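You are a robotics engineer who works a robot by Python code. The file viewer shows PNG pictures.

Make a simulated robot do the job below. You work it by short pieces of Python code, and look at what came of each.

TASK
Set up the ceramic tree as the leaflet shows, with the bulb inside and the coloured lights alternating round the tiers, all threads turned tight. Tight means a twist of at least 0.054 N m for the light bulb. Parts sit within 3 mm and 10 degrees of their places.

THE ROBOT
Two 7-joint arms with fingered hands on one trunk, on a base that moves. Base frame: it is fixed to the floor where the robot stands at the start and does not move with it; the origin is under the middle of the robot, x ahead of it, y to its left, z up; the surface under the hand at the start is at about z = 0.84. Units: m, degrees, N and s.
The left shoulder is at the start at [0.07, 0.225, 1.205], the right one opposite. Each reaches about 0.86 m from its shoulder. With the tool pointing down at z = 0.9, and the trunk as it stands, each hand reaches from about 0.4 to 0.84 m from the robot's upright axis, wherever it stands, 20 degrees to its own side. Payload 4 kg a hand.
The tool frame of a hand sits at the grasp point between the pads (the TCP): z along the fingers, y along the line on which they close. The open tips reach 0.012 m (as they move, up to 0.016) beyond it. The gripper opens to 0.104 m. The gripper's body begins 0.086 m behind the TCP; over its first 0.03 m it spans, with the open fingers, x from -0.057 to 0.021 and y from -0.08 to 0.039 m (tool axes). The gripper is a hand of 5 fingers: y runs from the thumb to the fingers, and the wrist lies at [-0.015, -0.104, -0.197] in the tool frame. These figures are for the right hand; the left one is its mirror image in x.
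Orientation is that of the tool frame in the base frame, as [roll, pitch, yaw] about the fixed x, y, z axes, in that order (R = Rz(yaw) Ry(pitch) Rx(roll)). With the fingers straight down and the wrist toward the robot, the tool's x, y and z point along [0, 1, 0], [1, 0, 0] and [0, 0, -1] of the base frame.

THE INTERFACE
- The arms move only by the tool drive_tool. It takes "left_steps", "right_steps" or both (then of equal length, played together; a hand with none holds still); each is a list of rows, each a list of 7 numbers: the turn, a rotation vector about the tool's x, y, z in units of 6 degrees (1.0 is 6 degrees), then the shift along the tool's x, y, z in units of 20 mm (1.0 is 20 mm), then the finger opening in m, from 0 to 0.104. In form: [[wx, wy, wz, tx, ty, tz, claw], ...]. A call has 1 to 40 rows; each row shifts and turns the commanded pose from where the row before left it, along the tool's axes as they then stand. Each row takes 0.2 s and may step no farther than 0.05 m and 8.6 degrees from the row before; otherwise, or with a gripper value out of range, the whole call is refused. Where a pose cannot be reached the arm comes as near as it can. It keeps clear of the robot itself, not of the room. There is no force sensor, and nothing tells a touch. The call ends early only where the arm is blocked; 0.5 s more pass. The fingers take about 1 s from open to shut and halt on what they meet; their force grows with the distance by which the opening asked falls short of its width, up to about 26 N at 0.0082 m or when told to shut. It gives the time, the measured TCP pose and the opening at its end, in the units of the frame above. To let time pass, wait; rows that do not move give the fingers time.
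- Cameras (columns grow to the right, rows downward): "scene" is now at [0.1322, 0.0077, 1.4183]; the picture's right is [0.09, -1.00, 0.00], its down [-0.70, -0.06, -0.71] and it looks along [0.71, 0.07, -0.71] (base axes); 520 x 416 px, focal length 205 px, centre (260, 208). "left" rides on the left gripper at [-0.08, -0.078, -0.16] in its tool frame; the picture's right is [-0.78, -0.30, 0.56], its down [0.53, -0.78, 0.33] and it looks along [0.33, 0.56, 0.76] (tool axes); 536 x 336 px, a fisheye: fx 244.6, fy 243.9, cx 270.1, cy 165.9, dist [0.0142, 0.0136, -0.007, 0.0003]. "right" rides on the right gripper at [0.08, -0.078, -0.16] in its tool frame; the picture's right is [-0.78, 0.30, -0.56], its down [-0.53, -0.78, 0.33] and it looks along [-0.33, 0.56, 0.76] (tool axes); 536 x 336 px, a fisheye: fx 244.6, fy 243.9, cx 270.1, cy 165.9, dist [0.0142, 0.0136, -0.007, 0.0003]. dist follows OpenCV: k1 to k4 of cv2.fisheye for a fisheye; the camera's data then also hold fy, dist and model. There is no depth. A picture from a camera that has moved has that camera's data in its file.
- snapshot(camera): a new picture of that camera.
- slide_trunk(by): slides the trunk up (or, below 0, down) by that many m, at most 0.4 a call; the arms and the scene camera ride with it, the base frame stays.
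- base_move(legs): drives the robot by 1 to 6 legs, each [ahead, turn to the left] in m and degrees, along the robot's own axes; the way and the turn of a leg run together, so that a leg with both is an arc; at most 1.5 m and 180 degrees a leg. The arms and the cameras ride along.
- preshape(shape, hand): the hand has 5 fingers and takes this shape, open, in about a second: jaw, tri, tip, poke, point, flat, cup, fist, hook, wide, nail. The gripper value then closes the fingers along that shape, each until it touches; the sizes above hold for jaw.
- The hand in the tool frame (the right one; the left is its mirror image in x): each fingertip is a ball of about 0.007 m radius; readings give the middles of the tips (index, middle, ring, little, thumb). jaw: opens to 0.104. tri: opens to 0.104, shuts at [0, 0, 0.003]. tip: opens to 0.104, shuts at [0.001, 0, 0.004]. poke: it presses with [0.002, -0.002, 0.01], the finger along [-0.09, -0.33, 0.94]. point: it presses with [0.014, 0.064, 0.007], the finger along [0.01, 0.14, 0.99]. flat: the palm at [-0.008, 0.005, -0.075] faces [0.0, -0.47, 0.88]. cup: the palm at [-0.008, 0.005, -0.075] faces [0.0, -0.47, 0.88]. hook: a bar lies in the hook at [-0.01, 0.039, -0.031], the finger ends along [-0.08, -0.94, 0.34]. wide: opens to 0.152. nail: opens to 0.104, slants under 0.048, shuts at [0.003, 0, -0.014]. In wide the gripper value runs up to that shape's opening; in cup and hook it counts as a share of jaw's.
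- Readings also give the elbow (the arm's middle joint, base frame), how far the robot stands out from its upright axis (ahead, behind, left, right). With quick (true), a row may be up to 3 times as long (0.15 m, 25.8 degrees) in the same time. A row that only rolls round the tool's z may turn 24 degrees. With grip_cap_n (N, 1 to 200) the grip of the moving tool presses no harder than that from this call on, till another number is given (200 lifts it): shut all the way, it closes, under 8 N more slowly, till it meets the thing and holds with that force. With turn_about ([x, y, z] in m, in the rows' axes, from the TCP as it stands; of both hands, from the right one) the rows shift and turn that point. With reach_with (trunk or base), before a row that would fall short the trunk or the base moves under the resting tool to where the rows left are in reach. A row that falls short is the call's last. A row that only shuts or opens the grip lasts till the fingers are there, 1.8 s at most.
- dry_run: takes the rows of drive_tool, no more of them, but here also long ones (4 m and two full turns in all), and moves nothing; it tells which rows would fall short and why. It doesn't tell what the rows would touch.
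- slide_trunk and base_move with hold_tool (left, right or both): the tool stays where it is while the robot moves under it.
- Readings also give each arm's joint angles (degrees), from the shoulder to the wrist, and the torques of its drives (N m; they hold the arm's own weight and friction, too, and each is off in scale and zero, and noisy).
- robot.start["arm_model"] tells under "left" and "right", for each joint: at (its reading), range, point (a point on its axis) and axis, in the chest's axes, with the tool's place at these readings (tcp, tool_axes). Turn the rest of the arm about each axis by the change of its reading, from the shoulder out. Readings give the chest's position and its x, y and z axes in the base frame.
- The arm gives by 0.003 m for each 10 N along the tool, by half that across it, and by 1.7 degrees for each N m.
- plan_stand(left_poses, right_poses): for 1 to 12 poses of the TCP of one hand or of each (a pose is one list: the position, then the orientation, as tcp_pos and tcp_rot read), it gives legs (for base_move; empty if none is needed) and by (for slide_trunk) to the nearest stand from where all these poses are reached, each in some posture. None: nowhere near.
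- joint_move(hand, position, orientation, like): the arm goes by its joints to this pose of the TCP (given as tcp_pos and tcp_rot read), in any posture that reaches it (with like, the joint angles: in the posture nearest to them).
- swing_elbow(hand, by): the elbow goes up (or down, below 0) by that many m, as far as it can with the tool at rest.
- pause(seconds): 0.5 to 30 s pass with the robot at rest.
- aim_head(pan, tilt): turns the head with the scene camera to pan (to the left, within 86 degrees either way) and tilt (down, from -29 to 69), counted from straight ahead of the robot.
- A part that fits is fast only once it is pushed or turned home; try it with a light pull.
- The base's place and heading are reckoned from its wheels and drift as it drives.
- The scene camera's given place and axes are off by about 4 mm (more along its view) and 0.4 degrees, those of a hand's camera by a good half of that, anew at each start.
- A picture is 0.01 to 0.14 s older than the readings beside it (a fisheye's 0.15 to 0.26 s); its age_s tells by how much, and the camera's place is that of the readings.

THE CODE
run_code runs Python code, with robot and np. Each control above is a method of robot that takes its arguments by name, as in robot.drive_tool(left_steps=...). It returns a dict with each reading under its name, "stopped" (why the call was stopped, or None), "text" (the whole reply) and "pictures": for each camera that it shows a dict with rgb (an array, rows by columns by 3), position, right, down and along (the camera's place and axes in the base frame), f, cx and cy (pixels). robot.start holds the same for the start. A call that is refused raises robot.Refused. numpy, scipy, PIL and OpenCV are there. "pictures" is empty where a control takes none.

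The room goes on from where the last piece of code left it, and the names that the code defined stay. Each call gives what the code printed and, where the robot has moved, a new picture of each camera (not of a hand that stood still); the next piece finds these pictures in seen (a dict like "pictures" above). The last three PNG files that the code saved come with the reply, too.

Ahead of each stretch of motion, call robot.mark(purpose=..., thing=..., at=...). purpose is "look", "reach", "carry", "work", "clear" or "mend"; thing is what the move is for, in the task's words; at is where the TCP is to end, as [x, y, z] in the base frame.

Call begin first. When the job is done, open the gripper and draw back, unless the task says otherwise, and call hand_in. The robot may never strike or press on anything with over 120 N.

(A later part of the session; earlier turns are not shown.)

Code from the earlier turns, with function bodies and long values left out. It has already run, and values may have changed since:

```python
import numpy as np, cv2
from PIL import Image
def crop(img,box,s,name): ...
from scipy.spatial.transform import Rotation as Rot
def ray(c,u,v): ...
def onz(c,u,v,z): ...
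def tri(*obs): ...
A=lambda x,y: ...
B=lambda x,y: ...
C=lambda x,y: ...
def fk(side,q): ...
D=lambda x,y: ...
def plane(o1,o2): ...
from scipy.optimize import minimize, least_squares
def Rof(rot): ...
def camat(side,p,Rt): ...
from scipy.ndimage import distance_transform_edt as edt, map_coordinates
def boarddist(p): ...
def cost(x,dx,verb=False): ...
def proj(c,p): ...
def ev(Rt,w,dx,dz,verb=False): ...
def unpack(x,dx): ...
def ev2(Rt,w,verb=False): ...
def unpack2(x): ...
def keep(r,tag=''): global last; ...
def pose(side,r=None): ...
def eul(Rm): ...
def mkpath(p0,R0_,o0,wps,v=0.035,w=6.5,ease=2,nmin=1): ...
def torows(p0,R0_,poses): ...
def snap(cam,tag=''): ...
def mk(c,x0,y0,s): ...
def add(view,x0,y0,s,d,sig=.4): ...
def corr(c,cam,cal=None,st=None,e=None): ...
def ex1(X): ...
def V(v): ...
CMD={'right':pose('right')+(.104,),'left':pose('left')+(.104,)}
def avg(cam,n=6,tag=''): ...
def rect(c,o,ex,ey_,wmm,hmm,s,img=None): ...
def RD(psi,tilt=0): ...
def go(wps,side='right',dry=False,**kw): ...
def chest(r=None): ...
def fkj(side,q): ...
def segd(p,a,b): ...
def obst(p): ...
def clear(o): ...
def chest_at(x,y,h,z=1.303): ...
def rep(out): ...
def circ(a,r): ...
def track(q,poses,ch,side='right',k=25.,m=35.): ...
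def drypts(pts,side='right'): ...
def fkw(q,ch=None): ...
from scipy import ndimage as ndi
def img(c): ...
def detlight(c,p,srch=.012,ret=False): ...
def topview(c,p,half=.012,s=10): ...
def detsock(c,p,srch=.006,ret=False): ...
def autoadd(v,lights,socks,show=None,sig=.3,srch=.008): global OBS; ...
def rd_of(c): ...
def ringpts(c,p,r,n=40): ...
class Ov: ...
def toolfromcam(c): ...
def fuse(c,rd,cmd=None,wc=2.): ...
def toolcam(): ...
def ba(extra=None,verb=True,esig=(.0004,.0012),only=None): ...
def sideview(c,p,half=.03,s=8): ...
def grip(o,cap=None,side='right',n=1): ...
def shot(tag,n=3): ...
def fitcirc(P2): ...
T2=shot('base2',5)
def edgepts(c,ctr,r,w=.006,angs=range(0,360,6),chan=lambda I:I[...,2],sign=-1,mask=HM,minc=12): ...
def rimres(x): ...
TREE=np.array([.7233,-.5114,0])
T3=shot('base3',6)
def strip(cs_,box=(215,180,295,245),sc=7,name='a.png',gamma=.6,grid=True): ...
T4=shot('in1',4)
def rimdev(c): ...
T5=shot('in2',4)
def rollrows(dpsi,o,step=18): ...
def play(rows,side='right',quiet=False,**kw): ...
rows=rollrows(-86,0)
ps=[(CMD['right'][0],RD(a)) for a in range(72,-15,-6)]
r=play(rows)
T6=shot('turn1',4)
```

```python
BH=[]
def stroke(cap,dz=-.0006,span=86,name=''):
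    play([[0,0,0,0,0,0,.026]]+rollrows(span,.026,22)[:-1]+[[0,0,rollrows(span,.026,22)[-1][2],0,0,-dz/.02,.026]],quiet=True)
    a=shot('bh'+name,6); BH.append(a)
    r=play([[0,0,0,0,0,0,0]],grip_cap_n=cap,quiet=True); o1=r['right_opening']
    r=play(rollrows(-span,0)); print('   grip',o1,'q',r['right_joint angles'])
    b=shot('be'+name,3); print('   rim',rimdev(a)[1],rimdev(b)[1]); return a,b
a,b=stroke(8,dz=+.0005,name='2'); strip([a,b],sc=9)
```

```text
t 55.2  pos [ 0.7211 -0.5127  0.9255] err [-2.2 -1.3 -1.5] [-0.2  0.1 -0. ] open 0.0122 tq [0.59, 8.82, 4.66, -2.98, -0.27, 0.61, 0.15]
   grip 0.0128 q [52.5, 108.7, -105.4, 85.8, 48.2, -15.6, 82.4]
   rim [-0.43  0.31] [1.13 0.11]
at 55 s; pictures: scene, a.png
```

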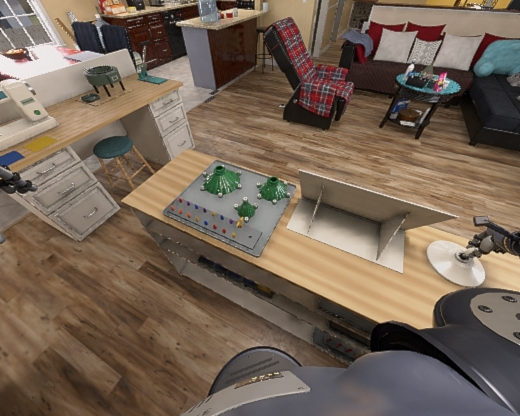

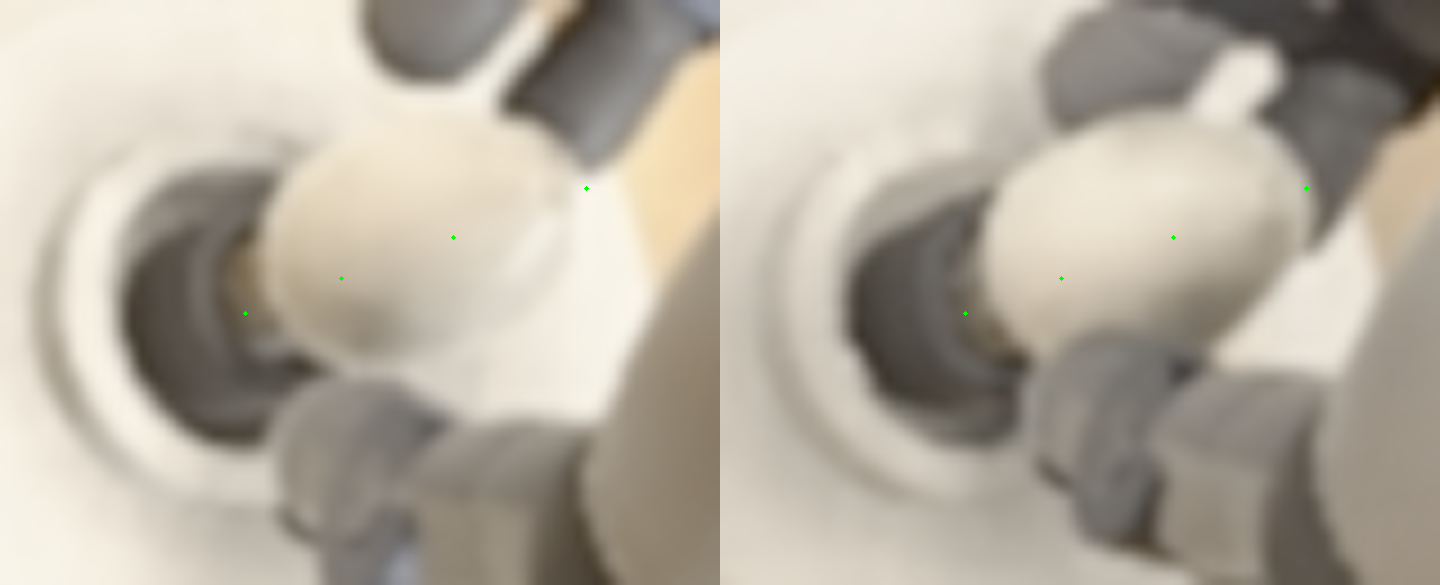

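```python
def tv(c,z=.885,half=.024,s=8,g=.55):
    k=corr(c,'right'); return rect(k,TREE+[half,half,z],np.array([0,-1.,0]),np.array([-1.,0,0]),2e3*half,2e3*half,s,255*(np.clip(img(c),0,255)/255)**g)
Image.fromarray(np.vstack([np.hstack([tv(c) for c in(T2,T5,a)]),np.hstack([tv(c) for c in(T6,b,b)])])).save('a.png')
for c in (T5,T6,a,b): print((np.array(c['rd']['right_fingertips'])[[0,1,4]]*1e3).round(1).tolist(),c['rd']['right_joint torques'])
```

```text
[[8.9, 13.4, 4.2], [-8.7, 12.3, 3.9], [0.8, -16.6, 1.6]] [1.21, 16.68, 0.36, -5.85, 0.32, -0.22, -0.09]
[[7.8, 12.7, 4.1], [-9.1, 11.1, 3.9], [-1.3, -16.1, 3.4]] [-1.18, 8.82, 3.03, -2.08, -0.08, -0.16, -0.03]
[[9.9, 19.5, 4.8], [-8.0, 20.1, 3.5], [-0.7, -21.1, 2.8]] [2.88, 17.12, 1.27, -5.4, 0.53, 0.42, 0.02]
[[9.9, 13.2, 4.9], [-9.0, 10.7, 3.4], [-1.7, -15.7, 2.9]] [0.59, 8.82, 4.66, -2.98, -0.27, 0.61, 0.15]
at 55 s; pictures: a.png
```

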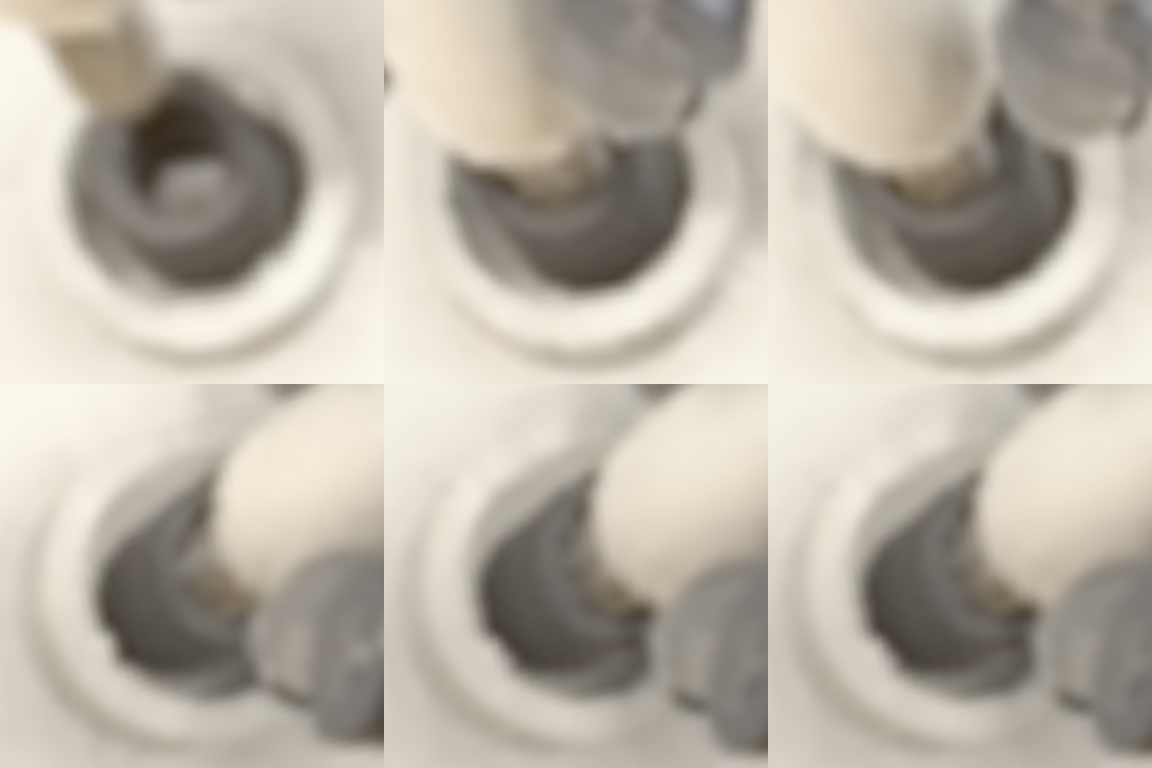

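```python
def back(dz=0,span=86,name=''):
    rr=rollrows(span,.026,22); rr[-1][5]=-dz/.02
    r=play([[0,0,0,0,0,0,.026]]+rr); a=shot('bh'+name,8); BH.append(a); print('rim',rimdev(a)); return a
a2=back(name='3'); strip([BH[0],a2],sc=9)
def axprof(c):
    k=dict(c); k.update({n:v for n,v in camat('right',*c['cmd'][:2]).items() if n in('position','right','down','along')}); k=corr(k,'right')
    d=k['position']-TREE; d[2]=0; d/=np.linalg.norm(d); ex=np.cross(d,[0,0,1.])
    return rect(k,TREE-ex*.016+[0,0,.96],ex,np.array([0,0,-1.]),32,110,8,255*(np.clip(img(c),0,255)/255)**.7)
Image.fromarray(np.hstack([axprof(c) for c in [T5,T6,BH[0],b,a2]])).save('b.png')
```

```text
t 57.9  pos [ 0.7236 -0.5108  0.9277] err [0.3 0.6 0.7] [-0.2 -0.2 -0. ] open 0.0271 tq [2.65, 16.76, 0.78, -5.32, 0.69, 0.37, 0.04]
rim (array([-1.21,  1.11,  2.02]), array([-0.38,  1.57]))
at 58 s; pictures: scene, right, a.png, b.png
```

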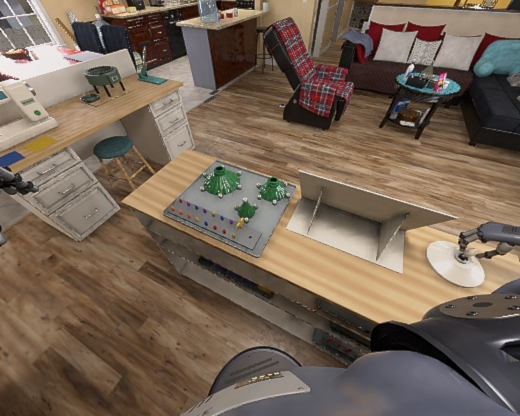

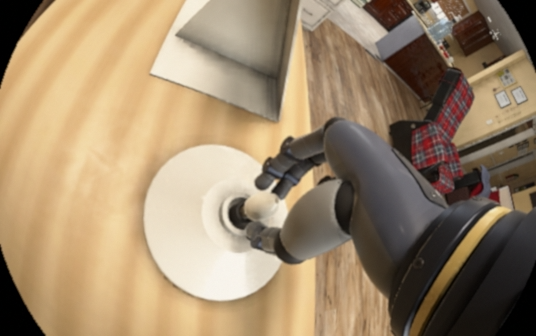

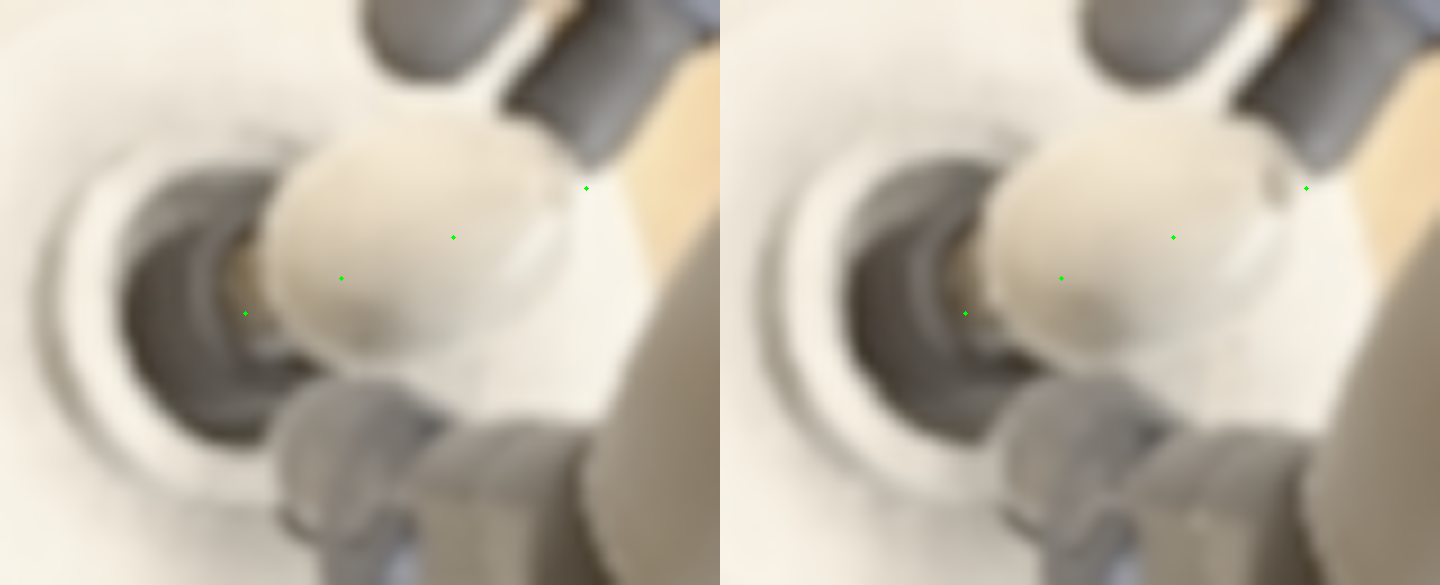

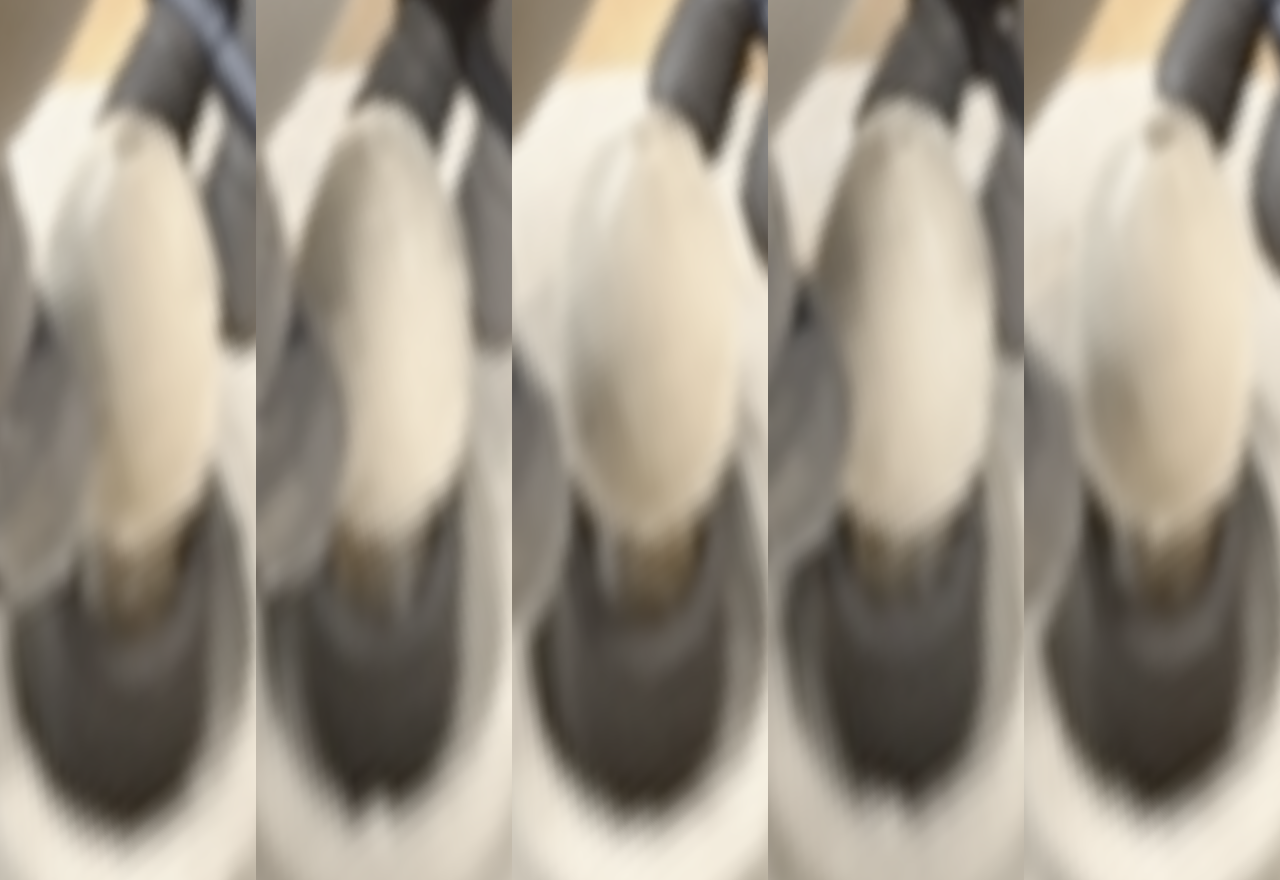

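```python
def bulbh(c):
    t=axprof(c).astype(np.float32); L=t.mean(2)
    cx=int(np.argmax(ndi.uniform_filter1d((t[400:520,:,0]-t[400:520,:,2]).mean(0)+0*L[0],60)))
    col=np.arange(256); w=np.maximum(150-L[720:790],0).mean(0); cx=int(round((w*col).sum()/w.sum()))
    pr=ndi.gaussian_filter1d(L[:,cx-25:cx+25].mean(1),3)
    def cross(a,b,lo,hi):
        seg=pr[a:b]; th=(lo+hi)/2; i=np.where((seg[:-1]-th)*(seg[1:]-th)<=0)[0]; i=i[0]; return a+i+(th-seg[i])/(seg[i+1]-seg[i])
    bot=cross(760,875,pr[740:800].min(),pr[850:875].max()); gl=cross(480,640,pr[440:500].max(),pr[620:740].min())
    g=ndi.gaussian_filter1d(np.gradient(pr),4); ge=480+np.argmin(g[480:640])
    return np.round([cx/8-16,bot/8,(bot-gl)/8,(bot-ge)/8],2)
print([bulbh(c) for c in [T4,T5]+BH])
def turn(cap,span=86,dz=-.0006):
    r=play([[0,0,0,0,0,0,0]],grip_cap_n=cap,quiet=True); o1=r['right_opening']
    r=play(rollrows(-span,0)); print('   grip',o1,(np.array(r['right_fingertips'])[[0,1,4]]*1e3).round(1).tolist())
for i in range(3):
    turn(8); a=back(dz=-.0006,name=str(4+i)); print('H',bulbh(a))
Image.fromarray(np.hstack([axprof(c) for c in BH[-5:]])).save('b.png')
```

```text
[array([ -0.38, 104.14,  34.58,  38.39]), array([ -1.38, 104.27,  33.18,  35.64]), array([ -0.5 , 102.54,  33.67,  35.16]), array([  0.25, 101.5 ,  32.82,  34.25])]
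t 60.7  pos [ 0.7221 -0.512   0.9258] err [-1.2 -0.6 -1.2] [-0.2  0.1 -0.2] open 0.0167 tq [0.57, 7.92, 5.31, -2.47, -0.2, 0.69, 0.1]
   grip 0.0171 [[9.0, 14.1, 3.8], [-8.8, 10.8, 3.1], [-1.1, -17.1, 1.9]]
t 63.3  pos [ 0.7227 -0.5127  0.9259] err [-0.6 -1.3 -0.5] [-0.  -0.1  0.1] open 0.0279 tq [2.72, 17.57, 1.26, -5.05, 0.55, 0.37, -0.03]
rim (array([-0.56,  1.03,  1.34]), array([0.01, 1.34]))
H [  0.12 100.57  31.96  33.07]
t 66.3  pos [ 0.7228 -0.5129  0.9254] err [-0.5 -1.5 -1. ] [-0.1  0.  -0.1] open 0.0139 tq [0.79, 8.58, 5.53, -3.53, -0.33, 0.59, 0.22]
   grip 0.0167 [[8.7, 13.3, 4.6], [-7.8, 11.5, 2.9], [-0.8, -16.9, 3.2]]
t 69.2  pos [ 0.7236 -0.5111  0.9255] err [ 0.3  0.3 -0.3] [ 0.  -0.2  0.1] open 0.0254 tq [2.8, 17.32, 0.74, -5.28, 0.61, 0.38, 0.07]
rim (array([-1.53,  1.14,  1.56]), array([-0.87,  1.5 ]))
H [  0.5  101.86  32.28  32.73]
t 72.2  pos [ 0.7209 -0.5127  0.9247] err [-2.4 -1.3 -1.1] [ 0.2  0.1 -0.3] open 0.0123 tq [1.33, 9.87, 5.34, -3.45, -0.34, 0.64, 0.14]
   grip 0.0146 [[10.3, 13.3, 3.7], [-9.3, 11.4, 3.5], [-1.0, -16.1, 2.8]]
t 74.9  pos [ 0.7234 -0.5126  0.924 ] err [ 0.1 -1.2 -1.2] [-0.1 -0.3  0.4] open 0.0254 tq [2.31, 16.58, 0.78, -5.57, 0.67, 0.43, 0.07]
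rim (array([-1.09,  1.41,  2.04]), array([-0.23,  1.89]))
H [  0.62 100.01  31.72  32.13]
at 75 s; pictures: scene, b.png
```

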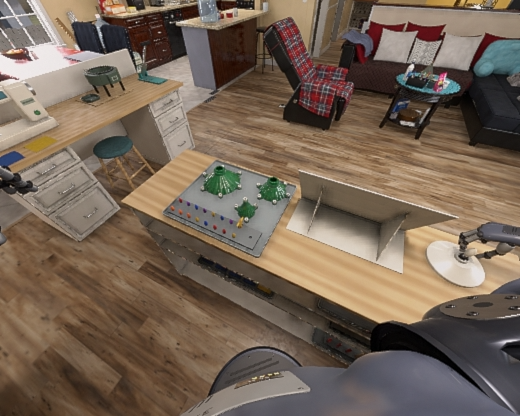

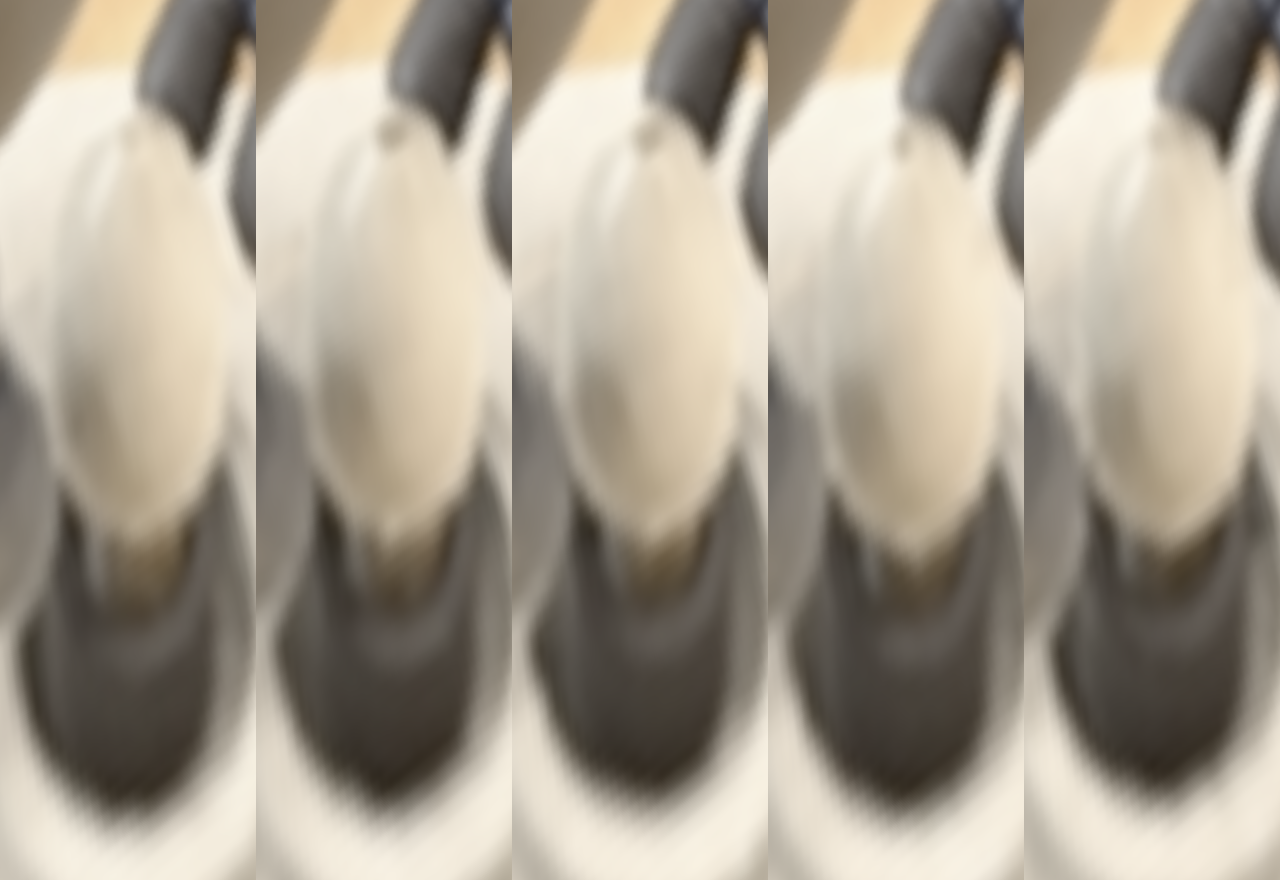

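```python
for i in range(2):
    turn(8); a=back(dz=-.0007,name=str(7+i)); print('H',bulbh(a))
Image.fromarray(np.hstack([axprof(c) for c in BH[-5:]])).save('b.png')
```

```text
t 77.8  pos [ 0.7216 -0.5118  0.9252] err [-1.7 -0.4  0. ] [-0.  -0.1 -0.4] open 0.0111 tq [0.44, 8.88, 4.73, -2.57, -0.25, 0.5, 0.12]
   grip 0.0144 [[8.6, 13.1, 3.8], [-8.4, 12.4, 4.1], [-1.2, -14.6, 3.1]]
t 80.5  pos [ 0.7229 -0.5116  0.9251] err [-0.4 -0.2  0.6] [-0.2 -0.3  0.1] open 0.0277 tq [2.66, 16.9, 0.82, -5.5, 0.55, 0.38, 0.04]
rim (array([-1.35,  0.98,  1.35]), array([-0.79,  1.29]))
H [  0.38 101.98  31.73  31.61]
t 83.5  pos [ 0.7218 -0.5131  0.9241] err [-1.5 -1.7 -0.4] [-0.1  0.3 -0. ] open 0.0144 tq [0.95, 8.11, 5.4, -2.96, -0.21, 0.57, 0.12]
   grip 0.0155 [[9.2, 14.8, 3.3], [-8.3, 12.3, 2.6], [-1.1, -14.8, 1.7]]
t 86.2  pos [ 0.7224 -0.5113  0.925 ] err [-0.9  0.1  1.2] [ 0.1 -0.1  0.1] open 0.0279 tq [2.62, 17.72, 1.05, -5.78, 0.63, 0.32, 0.04]
rim (array([-0.42,  1.06,  1.36]), array([0.17, 1.37]))
H [ 0.25 99.9  30.42 30.9 ]
at 86 s; pictures: scene, b.png
```

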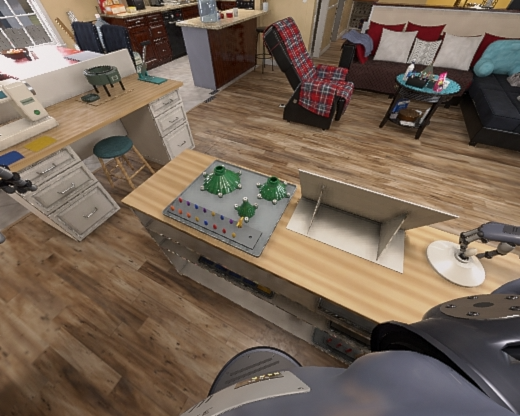

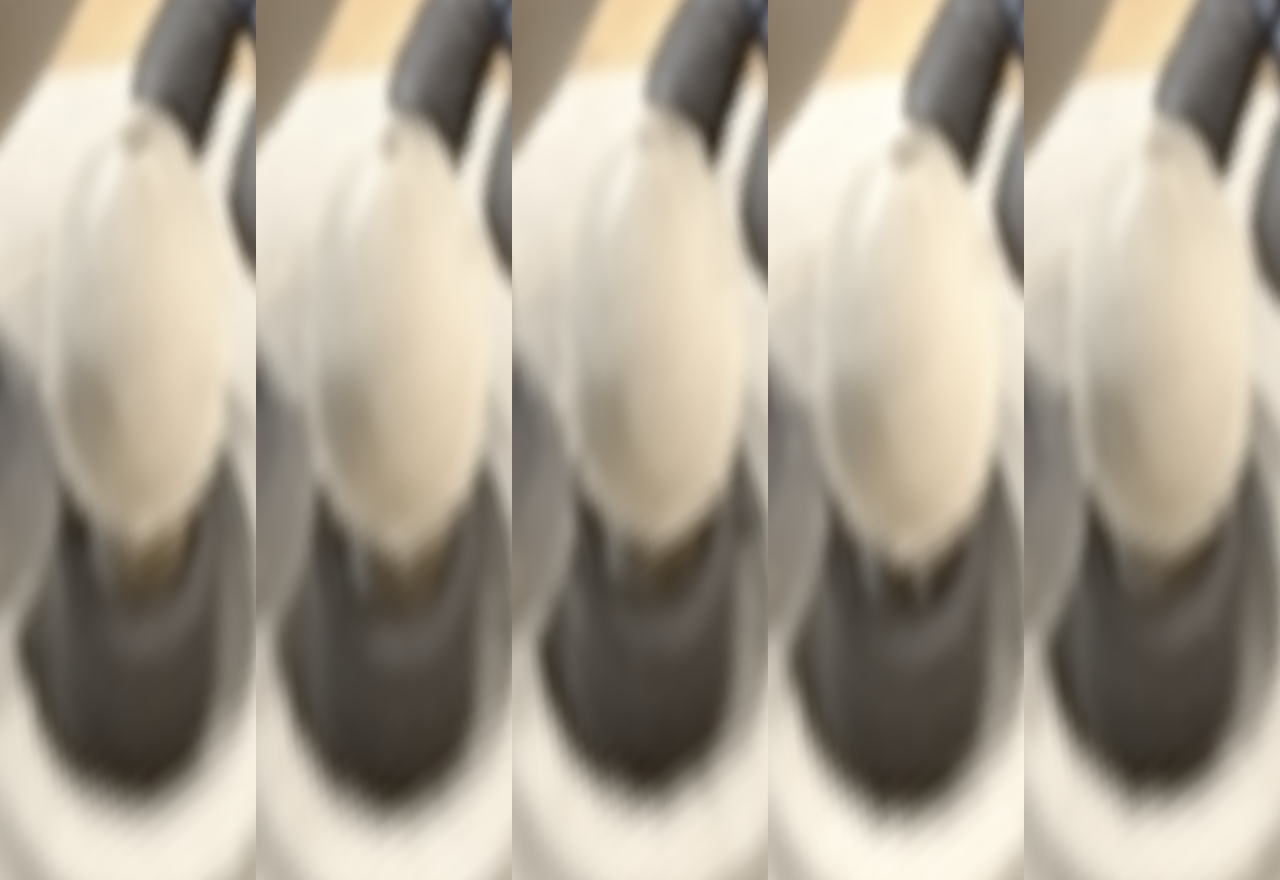

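```python
for i in range(2):
    turn(8); BE=shot('be',3); a=back(dz=-.0007,name=str(9+i)); print('H',bulbh(a))
Image.fromarray(np.hstack([axprof(c) for c in BH[-5:]])).save('b.png')
```

```text
t 89.3  pos [ 0.7228 -0.5107  0.9238] err [-0.5  0.7  0. ] [-0.  -0.1  0.1] open 0.0148 tq [0.86, 9.0, 5.62, -4.08, -0.2, 0.36, 0.05]
   grip 0.0161 [[9.0, 11.8, 4.6], [-9.4, 11.6, 2.8], [-0.9, -17.0, 3.6]]
t 92.0  pos [ 0.7237 -0.5118  0.9226] err [ 0.4 -0.4 -0.5] [-0.1  0.1  0.4] open 0.0252 tq [2.71, 18.09, 0.97, -4.83, 0.55, 0.35, 0.0]
rim (array([-0.69,  0.57,  1.59]), array([-0.01,  0.93]))
H [  0.   100.73  29.82  29.98]
t 94.8  pos [ 0.722  -0.5114  0.9228] err [-1.3  0.  -0.3] [ 0.2  0.1 -0.1] open 0.0131 tq [0.72, 9.45, 5.58, -3.54, -0.22, 0.49, 0.09]
   grip 0.0149 [[8.7, 13.1, 4.5], [-7.2, 12.5, 3.3], [-1.2, -14.2, 3.0]]
t 97.5  pos [ 0.7233 -0.5111  0.9215] err [ 0.   0.3 -0.9] [ 0.2 -0.1 -0. ] open 0.0249 tq [2.48, 17.04, 0.78, -5.38, 0.64, 0.45, 0.09]
rim (array([-0.48,  2.03,  2.03]), array([0.39, 2.51]))
H [ 1.12 97.75 28.6  28.5 ]
at 98 s; pictures: scene, b.png
```

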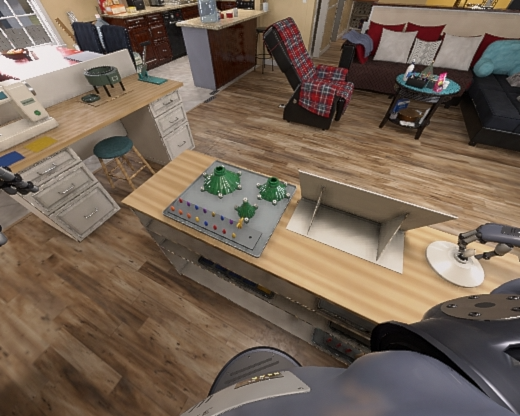

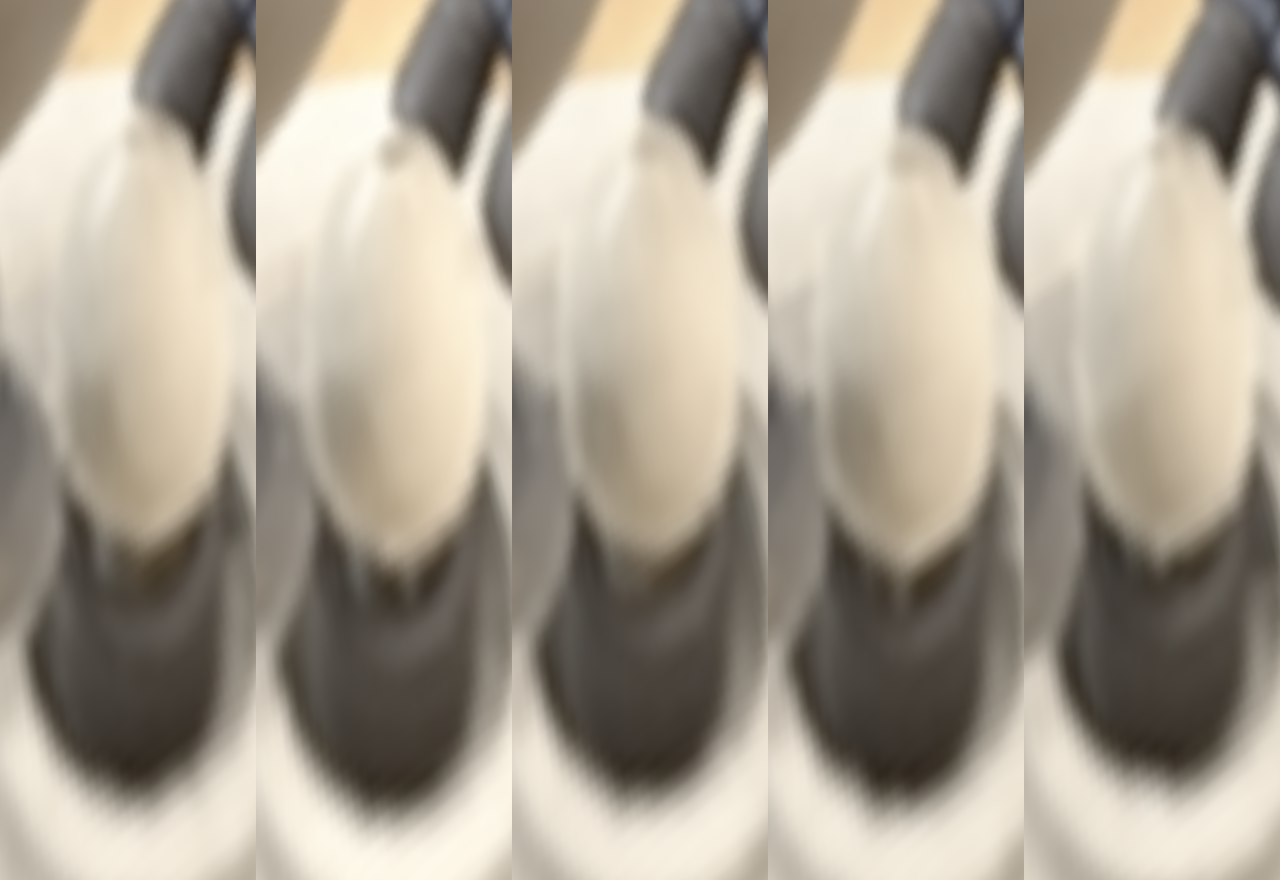

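```python
def meas2(c):
    t=axprof(c).astype(np.float32); L=t.mean(2)
    dark=np.clip((170-L[640:860])/60,0,1); cx=(dark[40:120].mean(0)*np.arange(256)).sum()/dark[40:120].mean(0).sum(); cx=int(round(cx))
    frac=np.clip((L[:,cx-45:cx+45]-100)/90,0,1)
    gl=470+frac[470:680].mean(1).sum(); bot=880-frac[700:880].mean(1).sum()
    return round((bot-gl)/8,2)
print([meas2(c) for c in BH])
turn(8); BE=shot('be',3); a=back(dz=-.0005,name='11'); print('H',bulbh(a),meas2(a))
Image.fromarray(np.hstack([axprof(c) for c in BH[-4:]+[BE]])).save('b.png')
```

```text
[np.float32(38.56), np.float32(37.15), np.float32(36.25), np.float32(36.83), np.float32(35.84), np.float32(35.23), np.float32(35.32), np.float32(35.18), np.float32(33.82)]
t 100.3  pos [ 0.7225 -0.5116  0.9203] err [-0.8 -0.2 -2.1] [-0.1  0.1 -0. ] open 0.0108 tq [0.48, 9.84, 4.96, -3.88, -0.28, 0.27, 0.03]
   grip 0.0129 [[8.7, 13.9, 4.9], [-8.6, 11.7, 3.3], [-1.0, -14.9, 3.0]]
t 103.0  pos [ 0.7238 -0.5125  0.9219] err [ 0.5 -1.1  0. ] [-0.   0.   0.3] open 0.0229 tq [2.48, 16.79, 0.82, -5.6, 0.51, 0.41, 0.09]
rim (array([-0.03,  1.58,  2.44]), array([1.02, 2.16]))
H [ 0.5  97.2  28.43 27.7 ] 34.11
at 103 s; pictures: scene, b.png
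```

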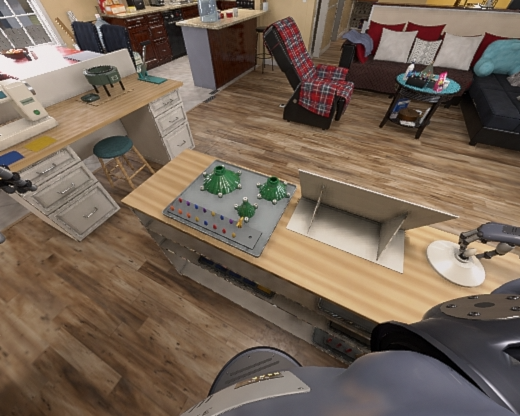

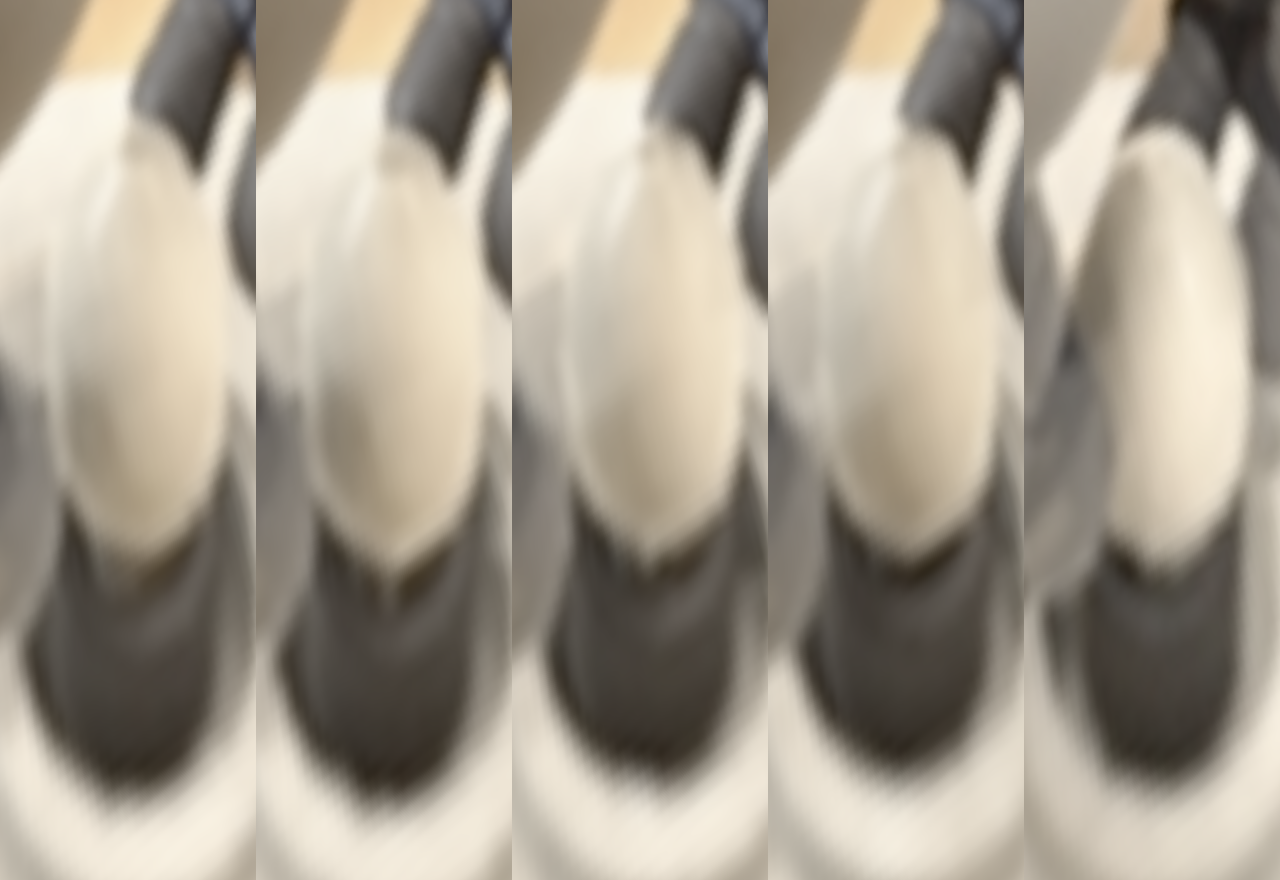

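```python
def hp(c):
    k=corr(c,'right'); I=img(c).mean(2); H=I-cv2.GaussianBlur(I,(0,0),4); H=np.repeat((128+H*16)[...,None],3,2)
    return rect(k,TREE+[.095,.095,.865],np.array([0,-1.,0]),np.array([-1.,0,0]),190,190,2.6,H.astype(np.float32))
Image.fromarray(np.vstack([np.hstack([hp(c) for c in BH[0:3]]),np.hstack([hp(c) for c in BH[-3:]])])).save('a.png')
Image.fromarray(np.vstack([np.hstack([tv(c,half=.03,s=8,g=1.5) for c in BH[0:3]]),np.hstack([tv(c,half=.03,s=8,g=1.5) for c in BH[-3:]])])).save('b.png')
```

```text
at 103 s; pictures: a.png, b.png
```

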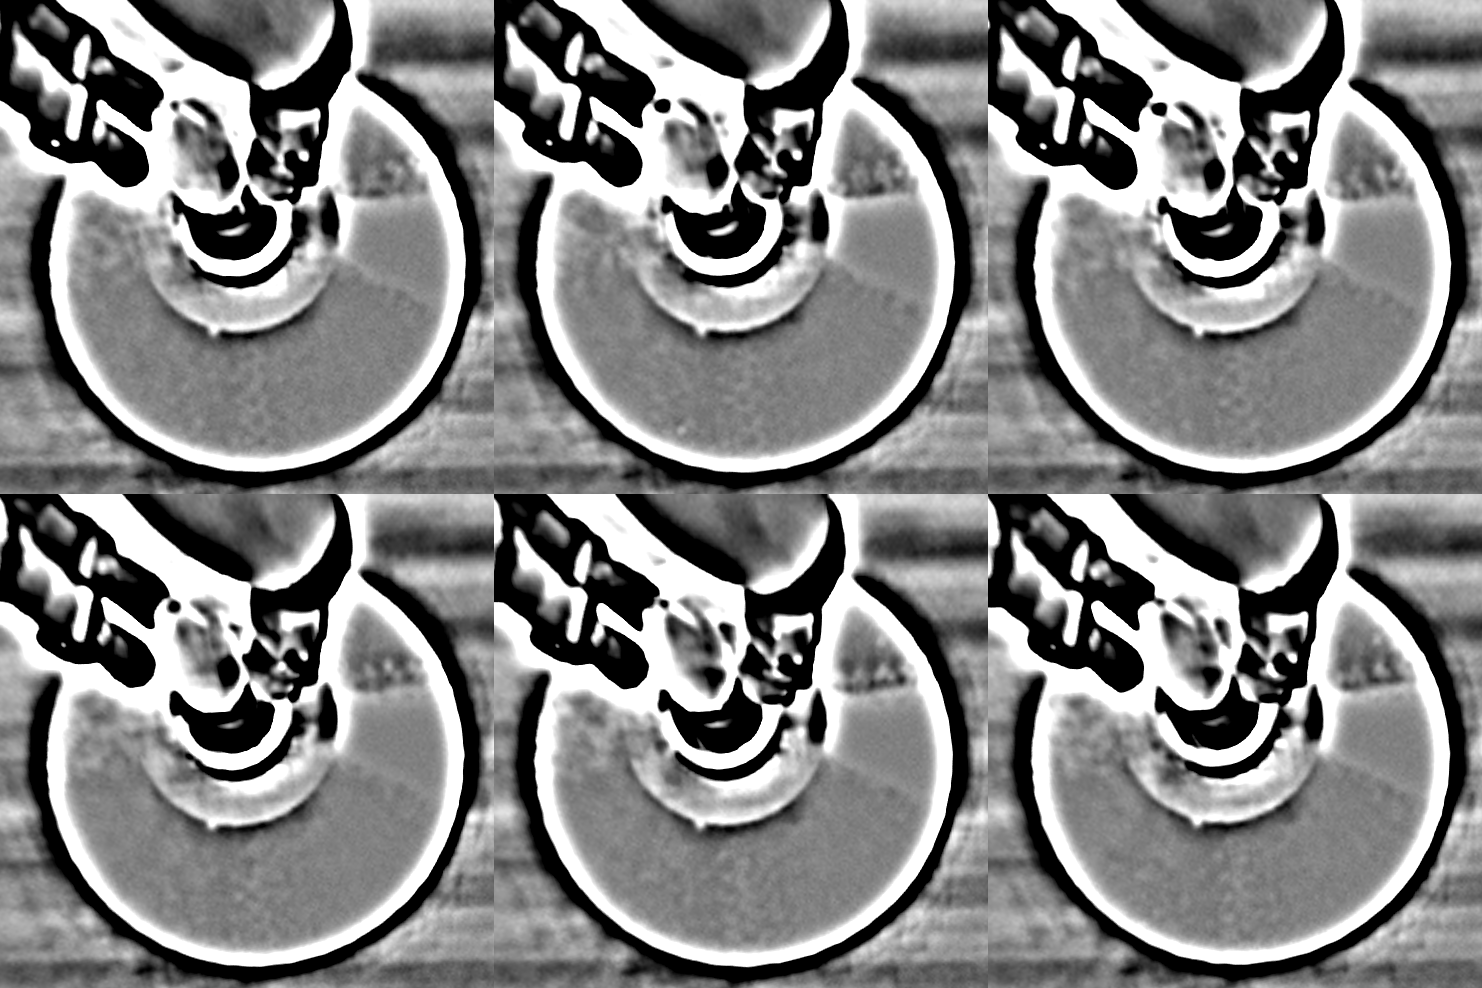

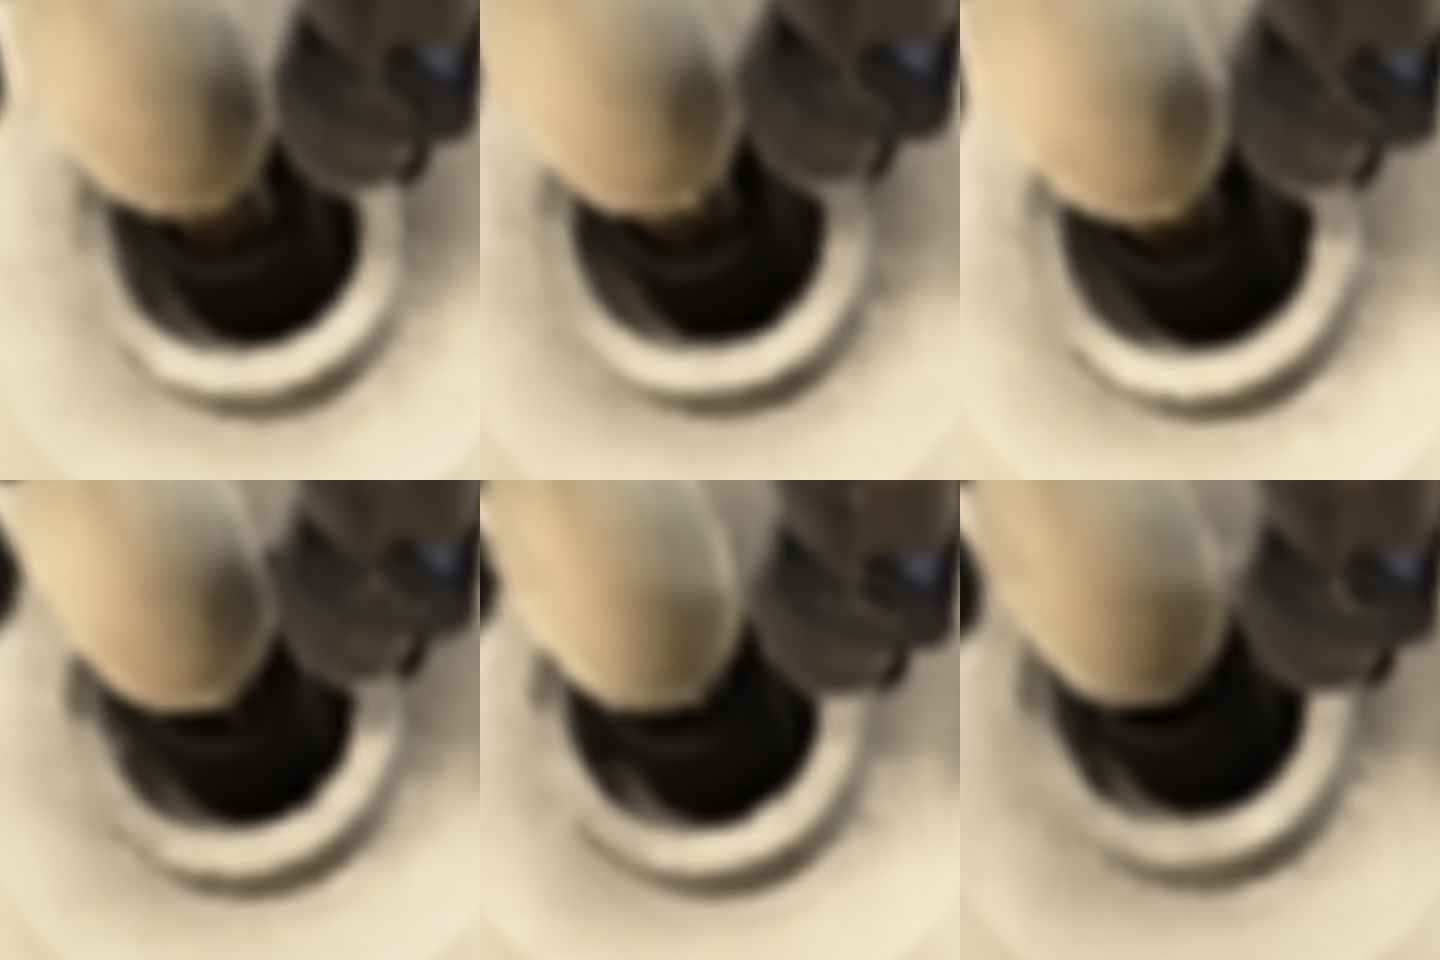

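```python
def cmdcam(c):
    k=dict(c); k.update({n:v for n,v in camat('right',*c['cmd'][:2]).items() if n in('position','right','down','along')}); return corr(k,'right')
def reg(A_,B_,m):
    a=cv2.GaussianBlur(A_,(0,0),.8); b=cv2.GaussianBlur(B_,(0,0),.8); ys,xs=np.nonzero(m); cb=ndi.spline_filter(b)
    f=lambda x:map_coordinates(cb,[ys+x[1],xs+x[0]],order=3,prefilter=False)*x[2]+x[3]-a[ys,xs]
    return least_squares(f,[0,0,1,0],x_scale=[1,1,.1,10],diff_step=None).x[:2]
def bulbshift(ref,c):
    A_=img(ref).mean(2).astype(float);B_=img(c).mean(2).astype(float)
    k=cmdcam(ref); cen=TREE+np.r_[rimdev(ref)[1]*1e-3,0]
    yy,xx=np.mgrid[:336,:536]; mb=np.zeros((336,536),np.uint8)
    for a in range(120,290,3):
        for r_ in np.arange(.0125,.023,.001):
            uv=proj(k,cen+circ(a,r_)+[0,0,.885]).round().astype(int); mb[uv[1],uv[0]]=1
    mg=(xx>=241)&(xx<=248)&(yy>=202)&(yy<=217)
    s1=reg(A_,B_,mb); s2=reg(A_,B_,mg)
    ax=proj(k,cen+[0,0,.906])-proj(k,cen+[0,0,.905]); return s1.round(2),s2.round(2),round(float((s2-s1)@ax/(ax@ax)),2)
for i in range(1,len(BH)): print(i+1,bulbshift(BH[i-1],BH[i]))
def rimphase(c):
    k=cmdcam(c); e=edgepts(k,TREE+[0,0,.849],.0853,angs=np.arange(0,360,.5)); Q=np.array([onz(k,*uv,.849)[:2] for uv in e]); cc=fitcirc(Q); d=Q-cc[0]; th=np.arctan2(d[:,1],d[:,0]); r_=np.linalg.norm(d,axis=1)
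    Bm=np.stack([f(n*th) for n in range(7) for f in(np.cos,np.sin)],1); r_=r_-Bm@np.linalg.lstsq(Bm,r_,rcond=None)[0]
    return {n:2*np.mean(r_*np.exp(-1j*n*th))*1e3 for n in range(16,100)}
ph=[rimphase(c) for c in BH]; amp={n:np.mean([abs(p[n]) for p in ph]) for n in ph[0]}; top=sorted(amp,key=amp.get)[::-1][:4]; print([(n,round(amp[n],3)) for n in top])
print([round(float(np.degrees(np.angle(p[top[0]]))/top[0]),2) for p in ph])
```

```text
2 (array([ 0.28, -0.7 ]), array([-0.03, -0.41]), -0.65)
3 (array([ 0.57, -0.13]), array([ 0.36, -0.13]), -0.32)
4 (array([-0.38, -0.35]), array([-0.57, -0.43]), -0.25)
5 (array([ 0.97, -0.41]), array([ 0.99, -0.41]), 0.03)
6 (array([-0.41,  0.34]), array([-0.67,  0.47]), -0.47)
7 (array([ 1.21, -0.14]), array([ 0.97, -0.05]), -0.41)
8 (array([-0.06,  0.12]), array([-0.32, -0.27]), -0.16)
9 (array([ 1.03, -1.42]), array([ 1.01, -1.16]), -0.18)
10 (array([0.7 , 0.22]), array([ 0.38, -0.44]), -0.1)
[(40, np.float64(0.077)), (42, np.float64(0.027)), (38, np.float64(0.027)), (39, np.float64(0.026))]
[-0.51, -0.88, -0.63, -1.03, -0.73, -1.26, -0.74, -1.34, -1.42, -1.27]
at 103 s; pictures: none, as the robot has not moved
```

```python
def turn2(cap,press,span=86):
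    r=play([[0,0,0,0,0,0,0]],grip_cap_n=cap,quiet=True); o1=r['right_opening']
    r=play([[0,0,0,0,0,press/.02,0]]+rollrows(-span,0,14)); print('   grip',o1,(np.array(r['right_fingertips'])[[0,1,4]]*1e3).round(1).tolist())
    return shot('be',4)
def phase(c): return round(float(np.degrees(np.angle(rimphase(c)[40]))/40),2)
BE2=turn2(13,.0015); a=back(dz=.001,name='12'); print('H',bulbh(a),meas2(a),bulbshift(BH[-2],BH[-1]),'phase',phase(a))
strip([BE,BE2],sc=9)
Image.fromarray(np.hstack([axprof(c) for c in BH[-5:]])).save('b.png')
```

```text
t 106.3  pos [ 0.7212 -0.5102  0.9212] err [-2.1  1.2  0.8] [ 0.   0.2 -0.3] open 0.0107 tq [-0.09, 8.81, 4.56, -3.42, -0.24, 0.13, 0.05]
   grip 0.0092 [[10.3, 13.1, 5.4], [-8.4, 12.2, 5.1], [-1.0, -14.2, 3.4]]
t 109.1  pos [ 0.724  -0.5108  0.9206] err [ 0.7  0.6 -0.8] [ 0.   0.1 -0. ] open 0.0271 tq [2.38, 16.83, 1.13, -5.89, 0.61, 0.41, 0.09]
rim (array([0.33, 1.36, 1.82]), array([1.13, 1.78]))
H [ 0.62 97.39 27.62 27.27] 32.64 (array([0.12, 0.05]), array([-0.18,  0.68]), -0.8) phase -0.81
at 109 s; pictures: scene, right, a.png, b.png
```

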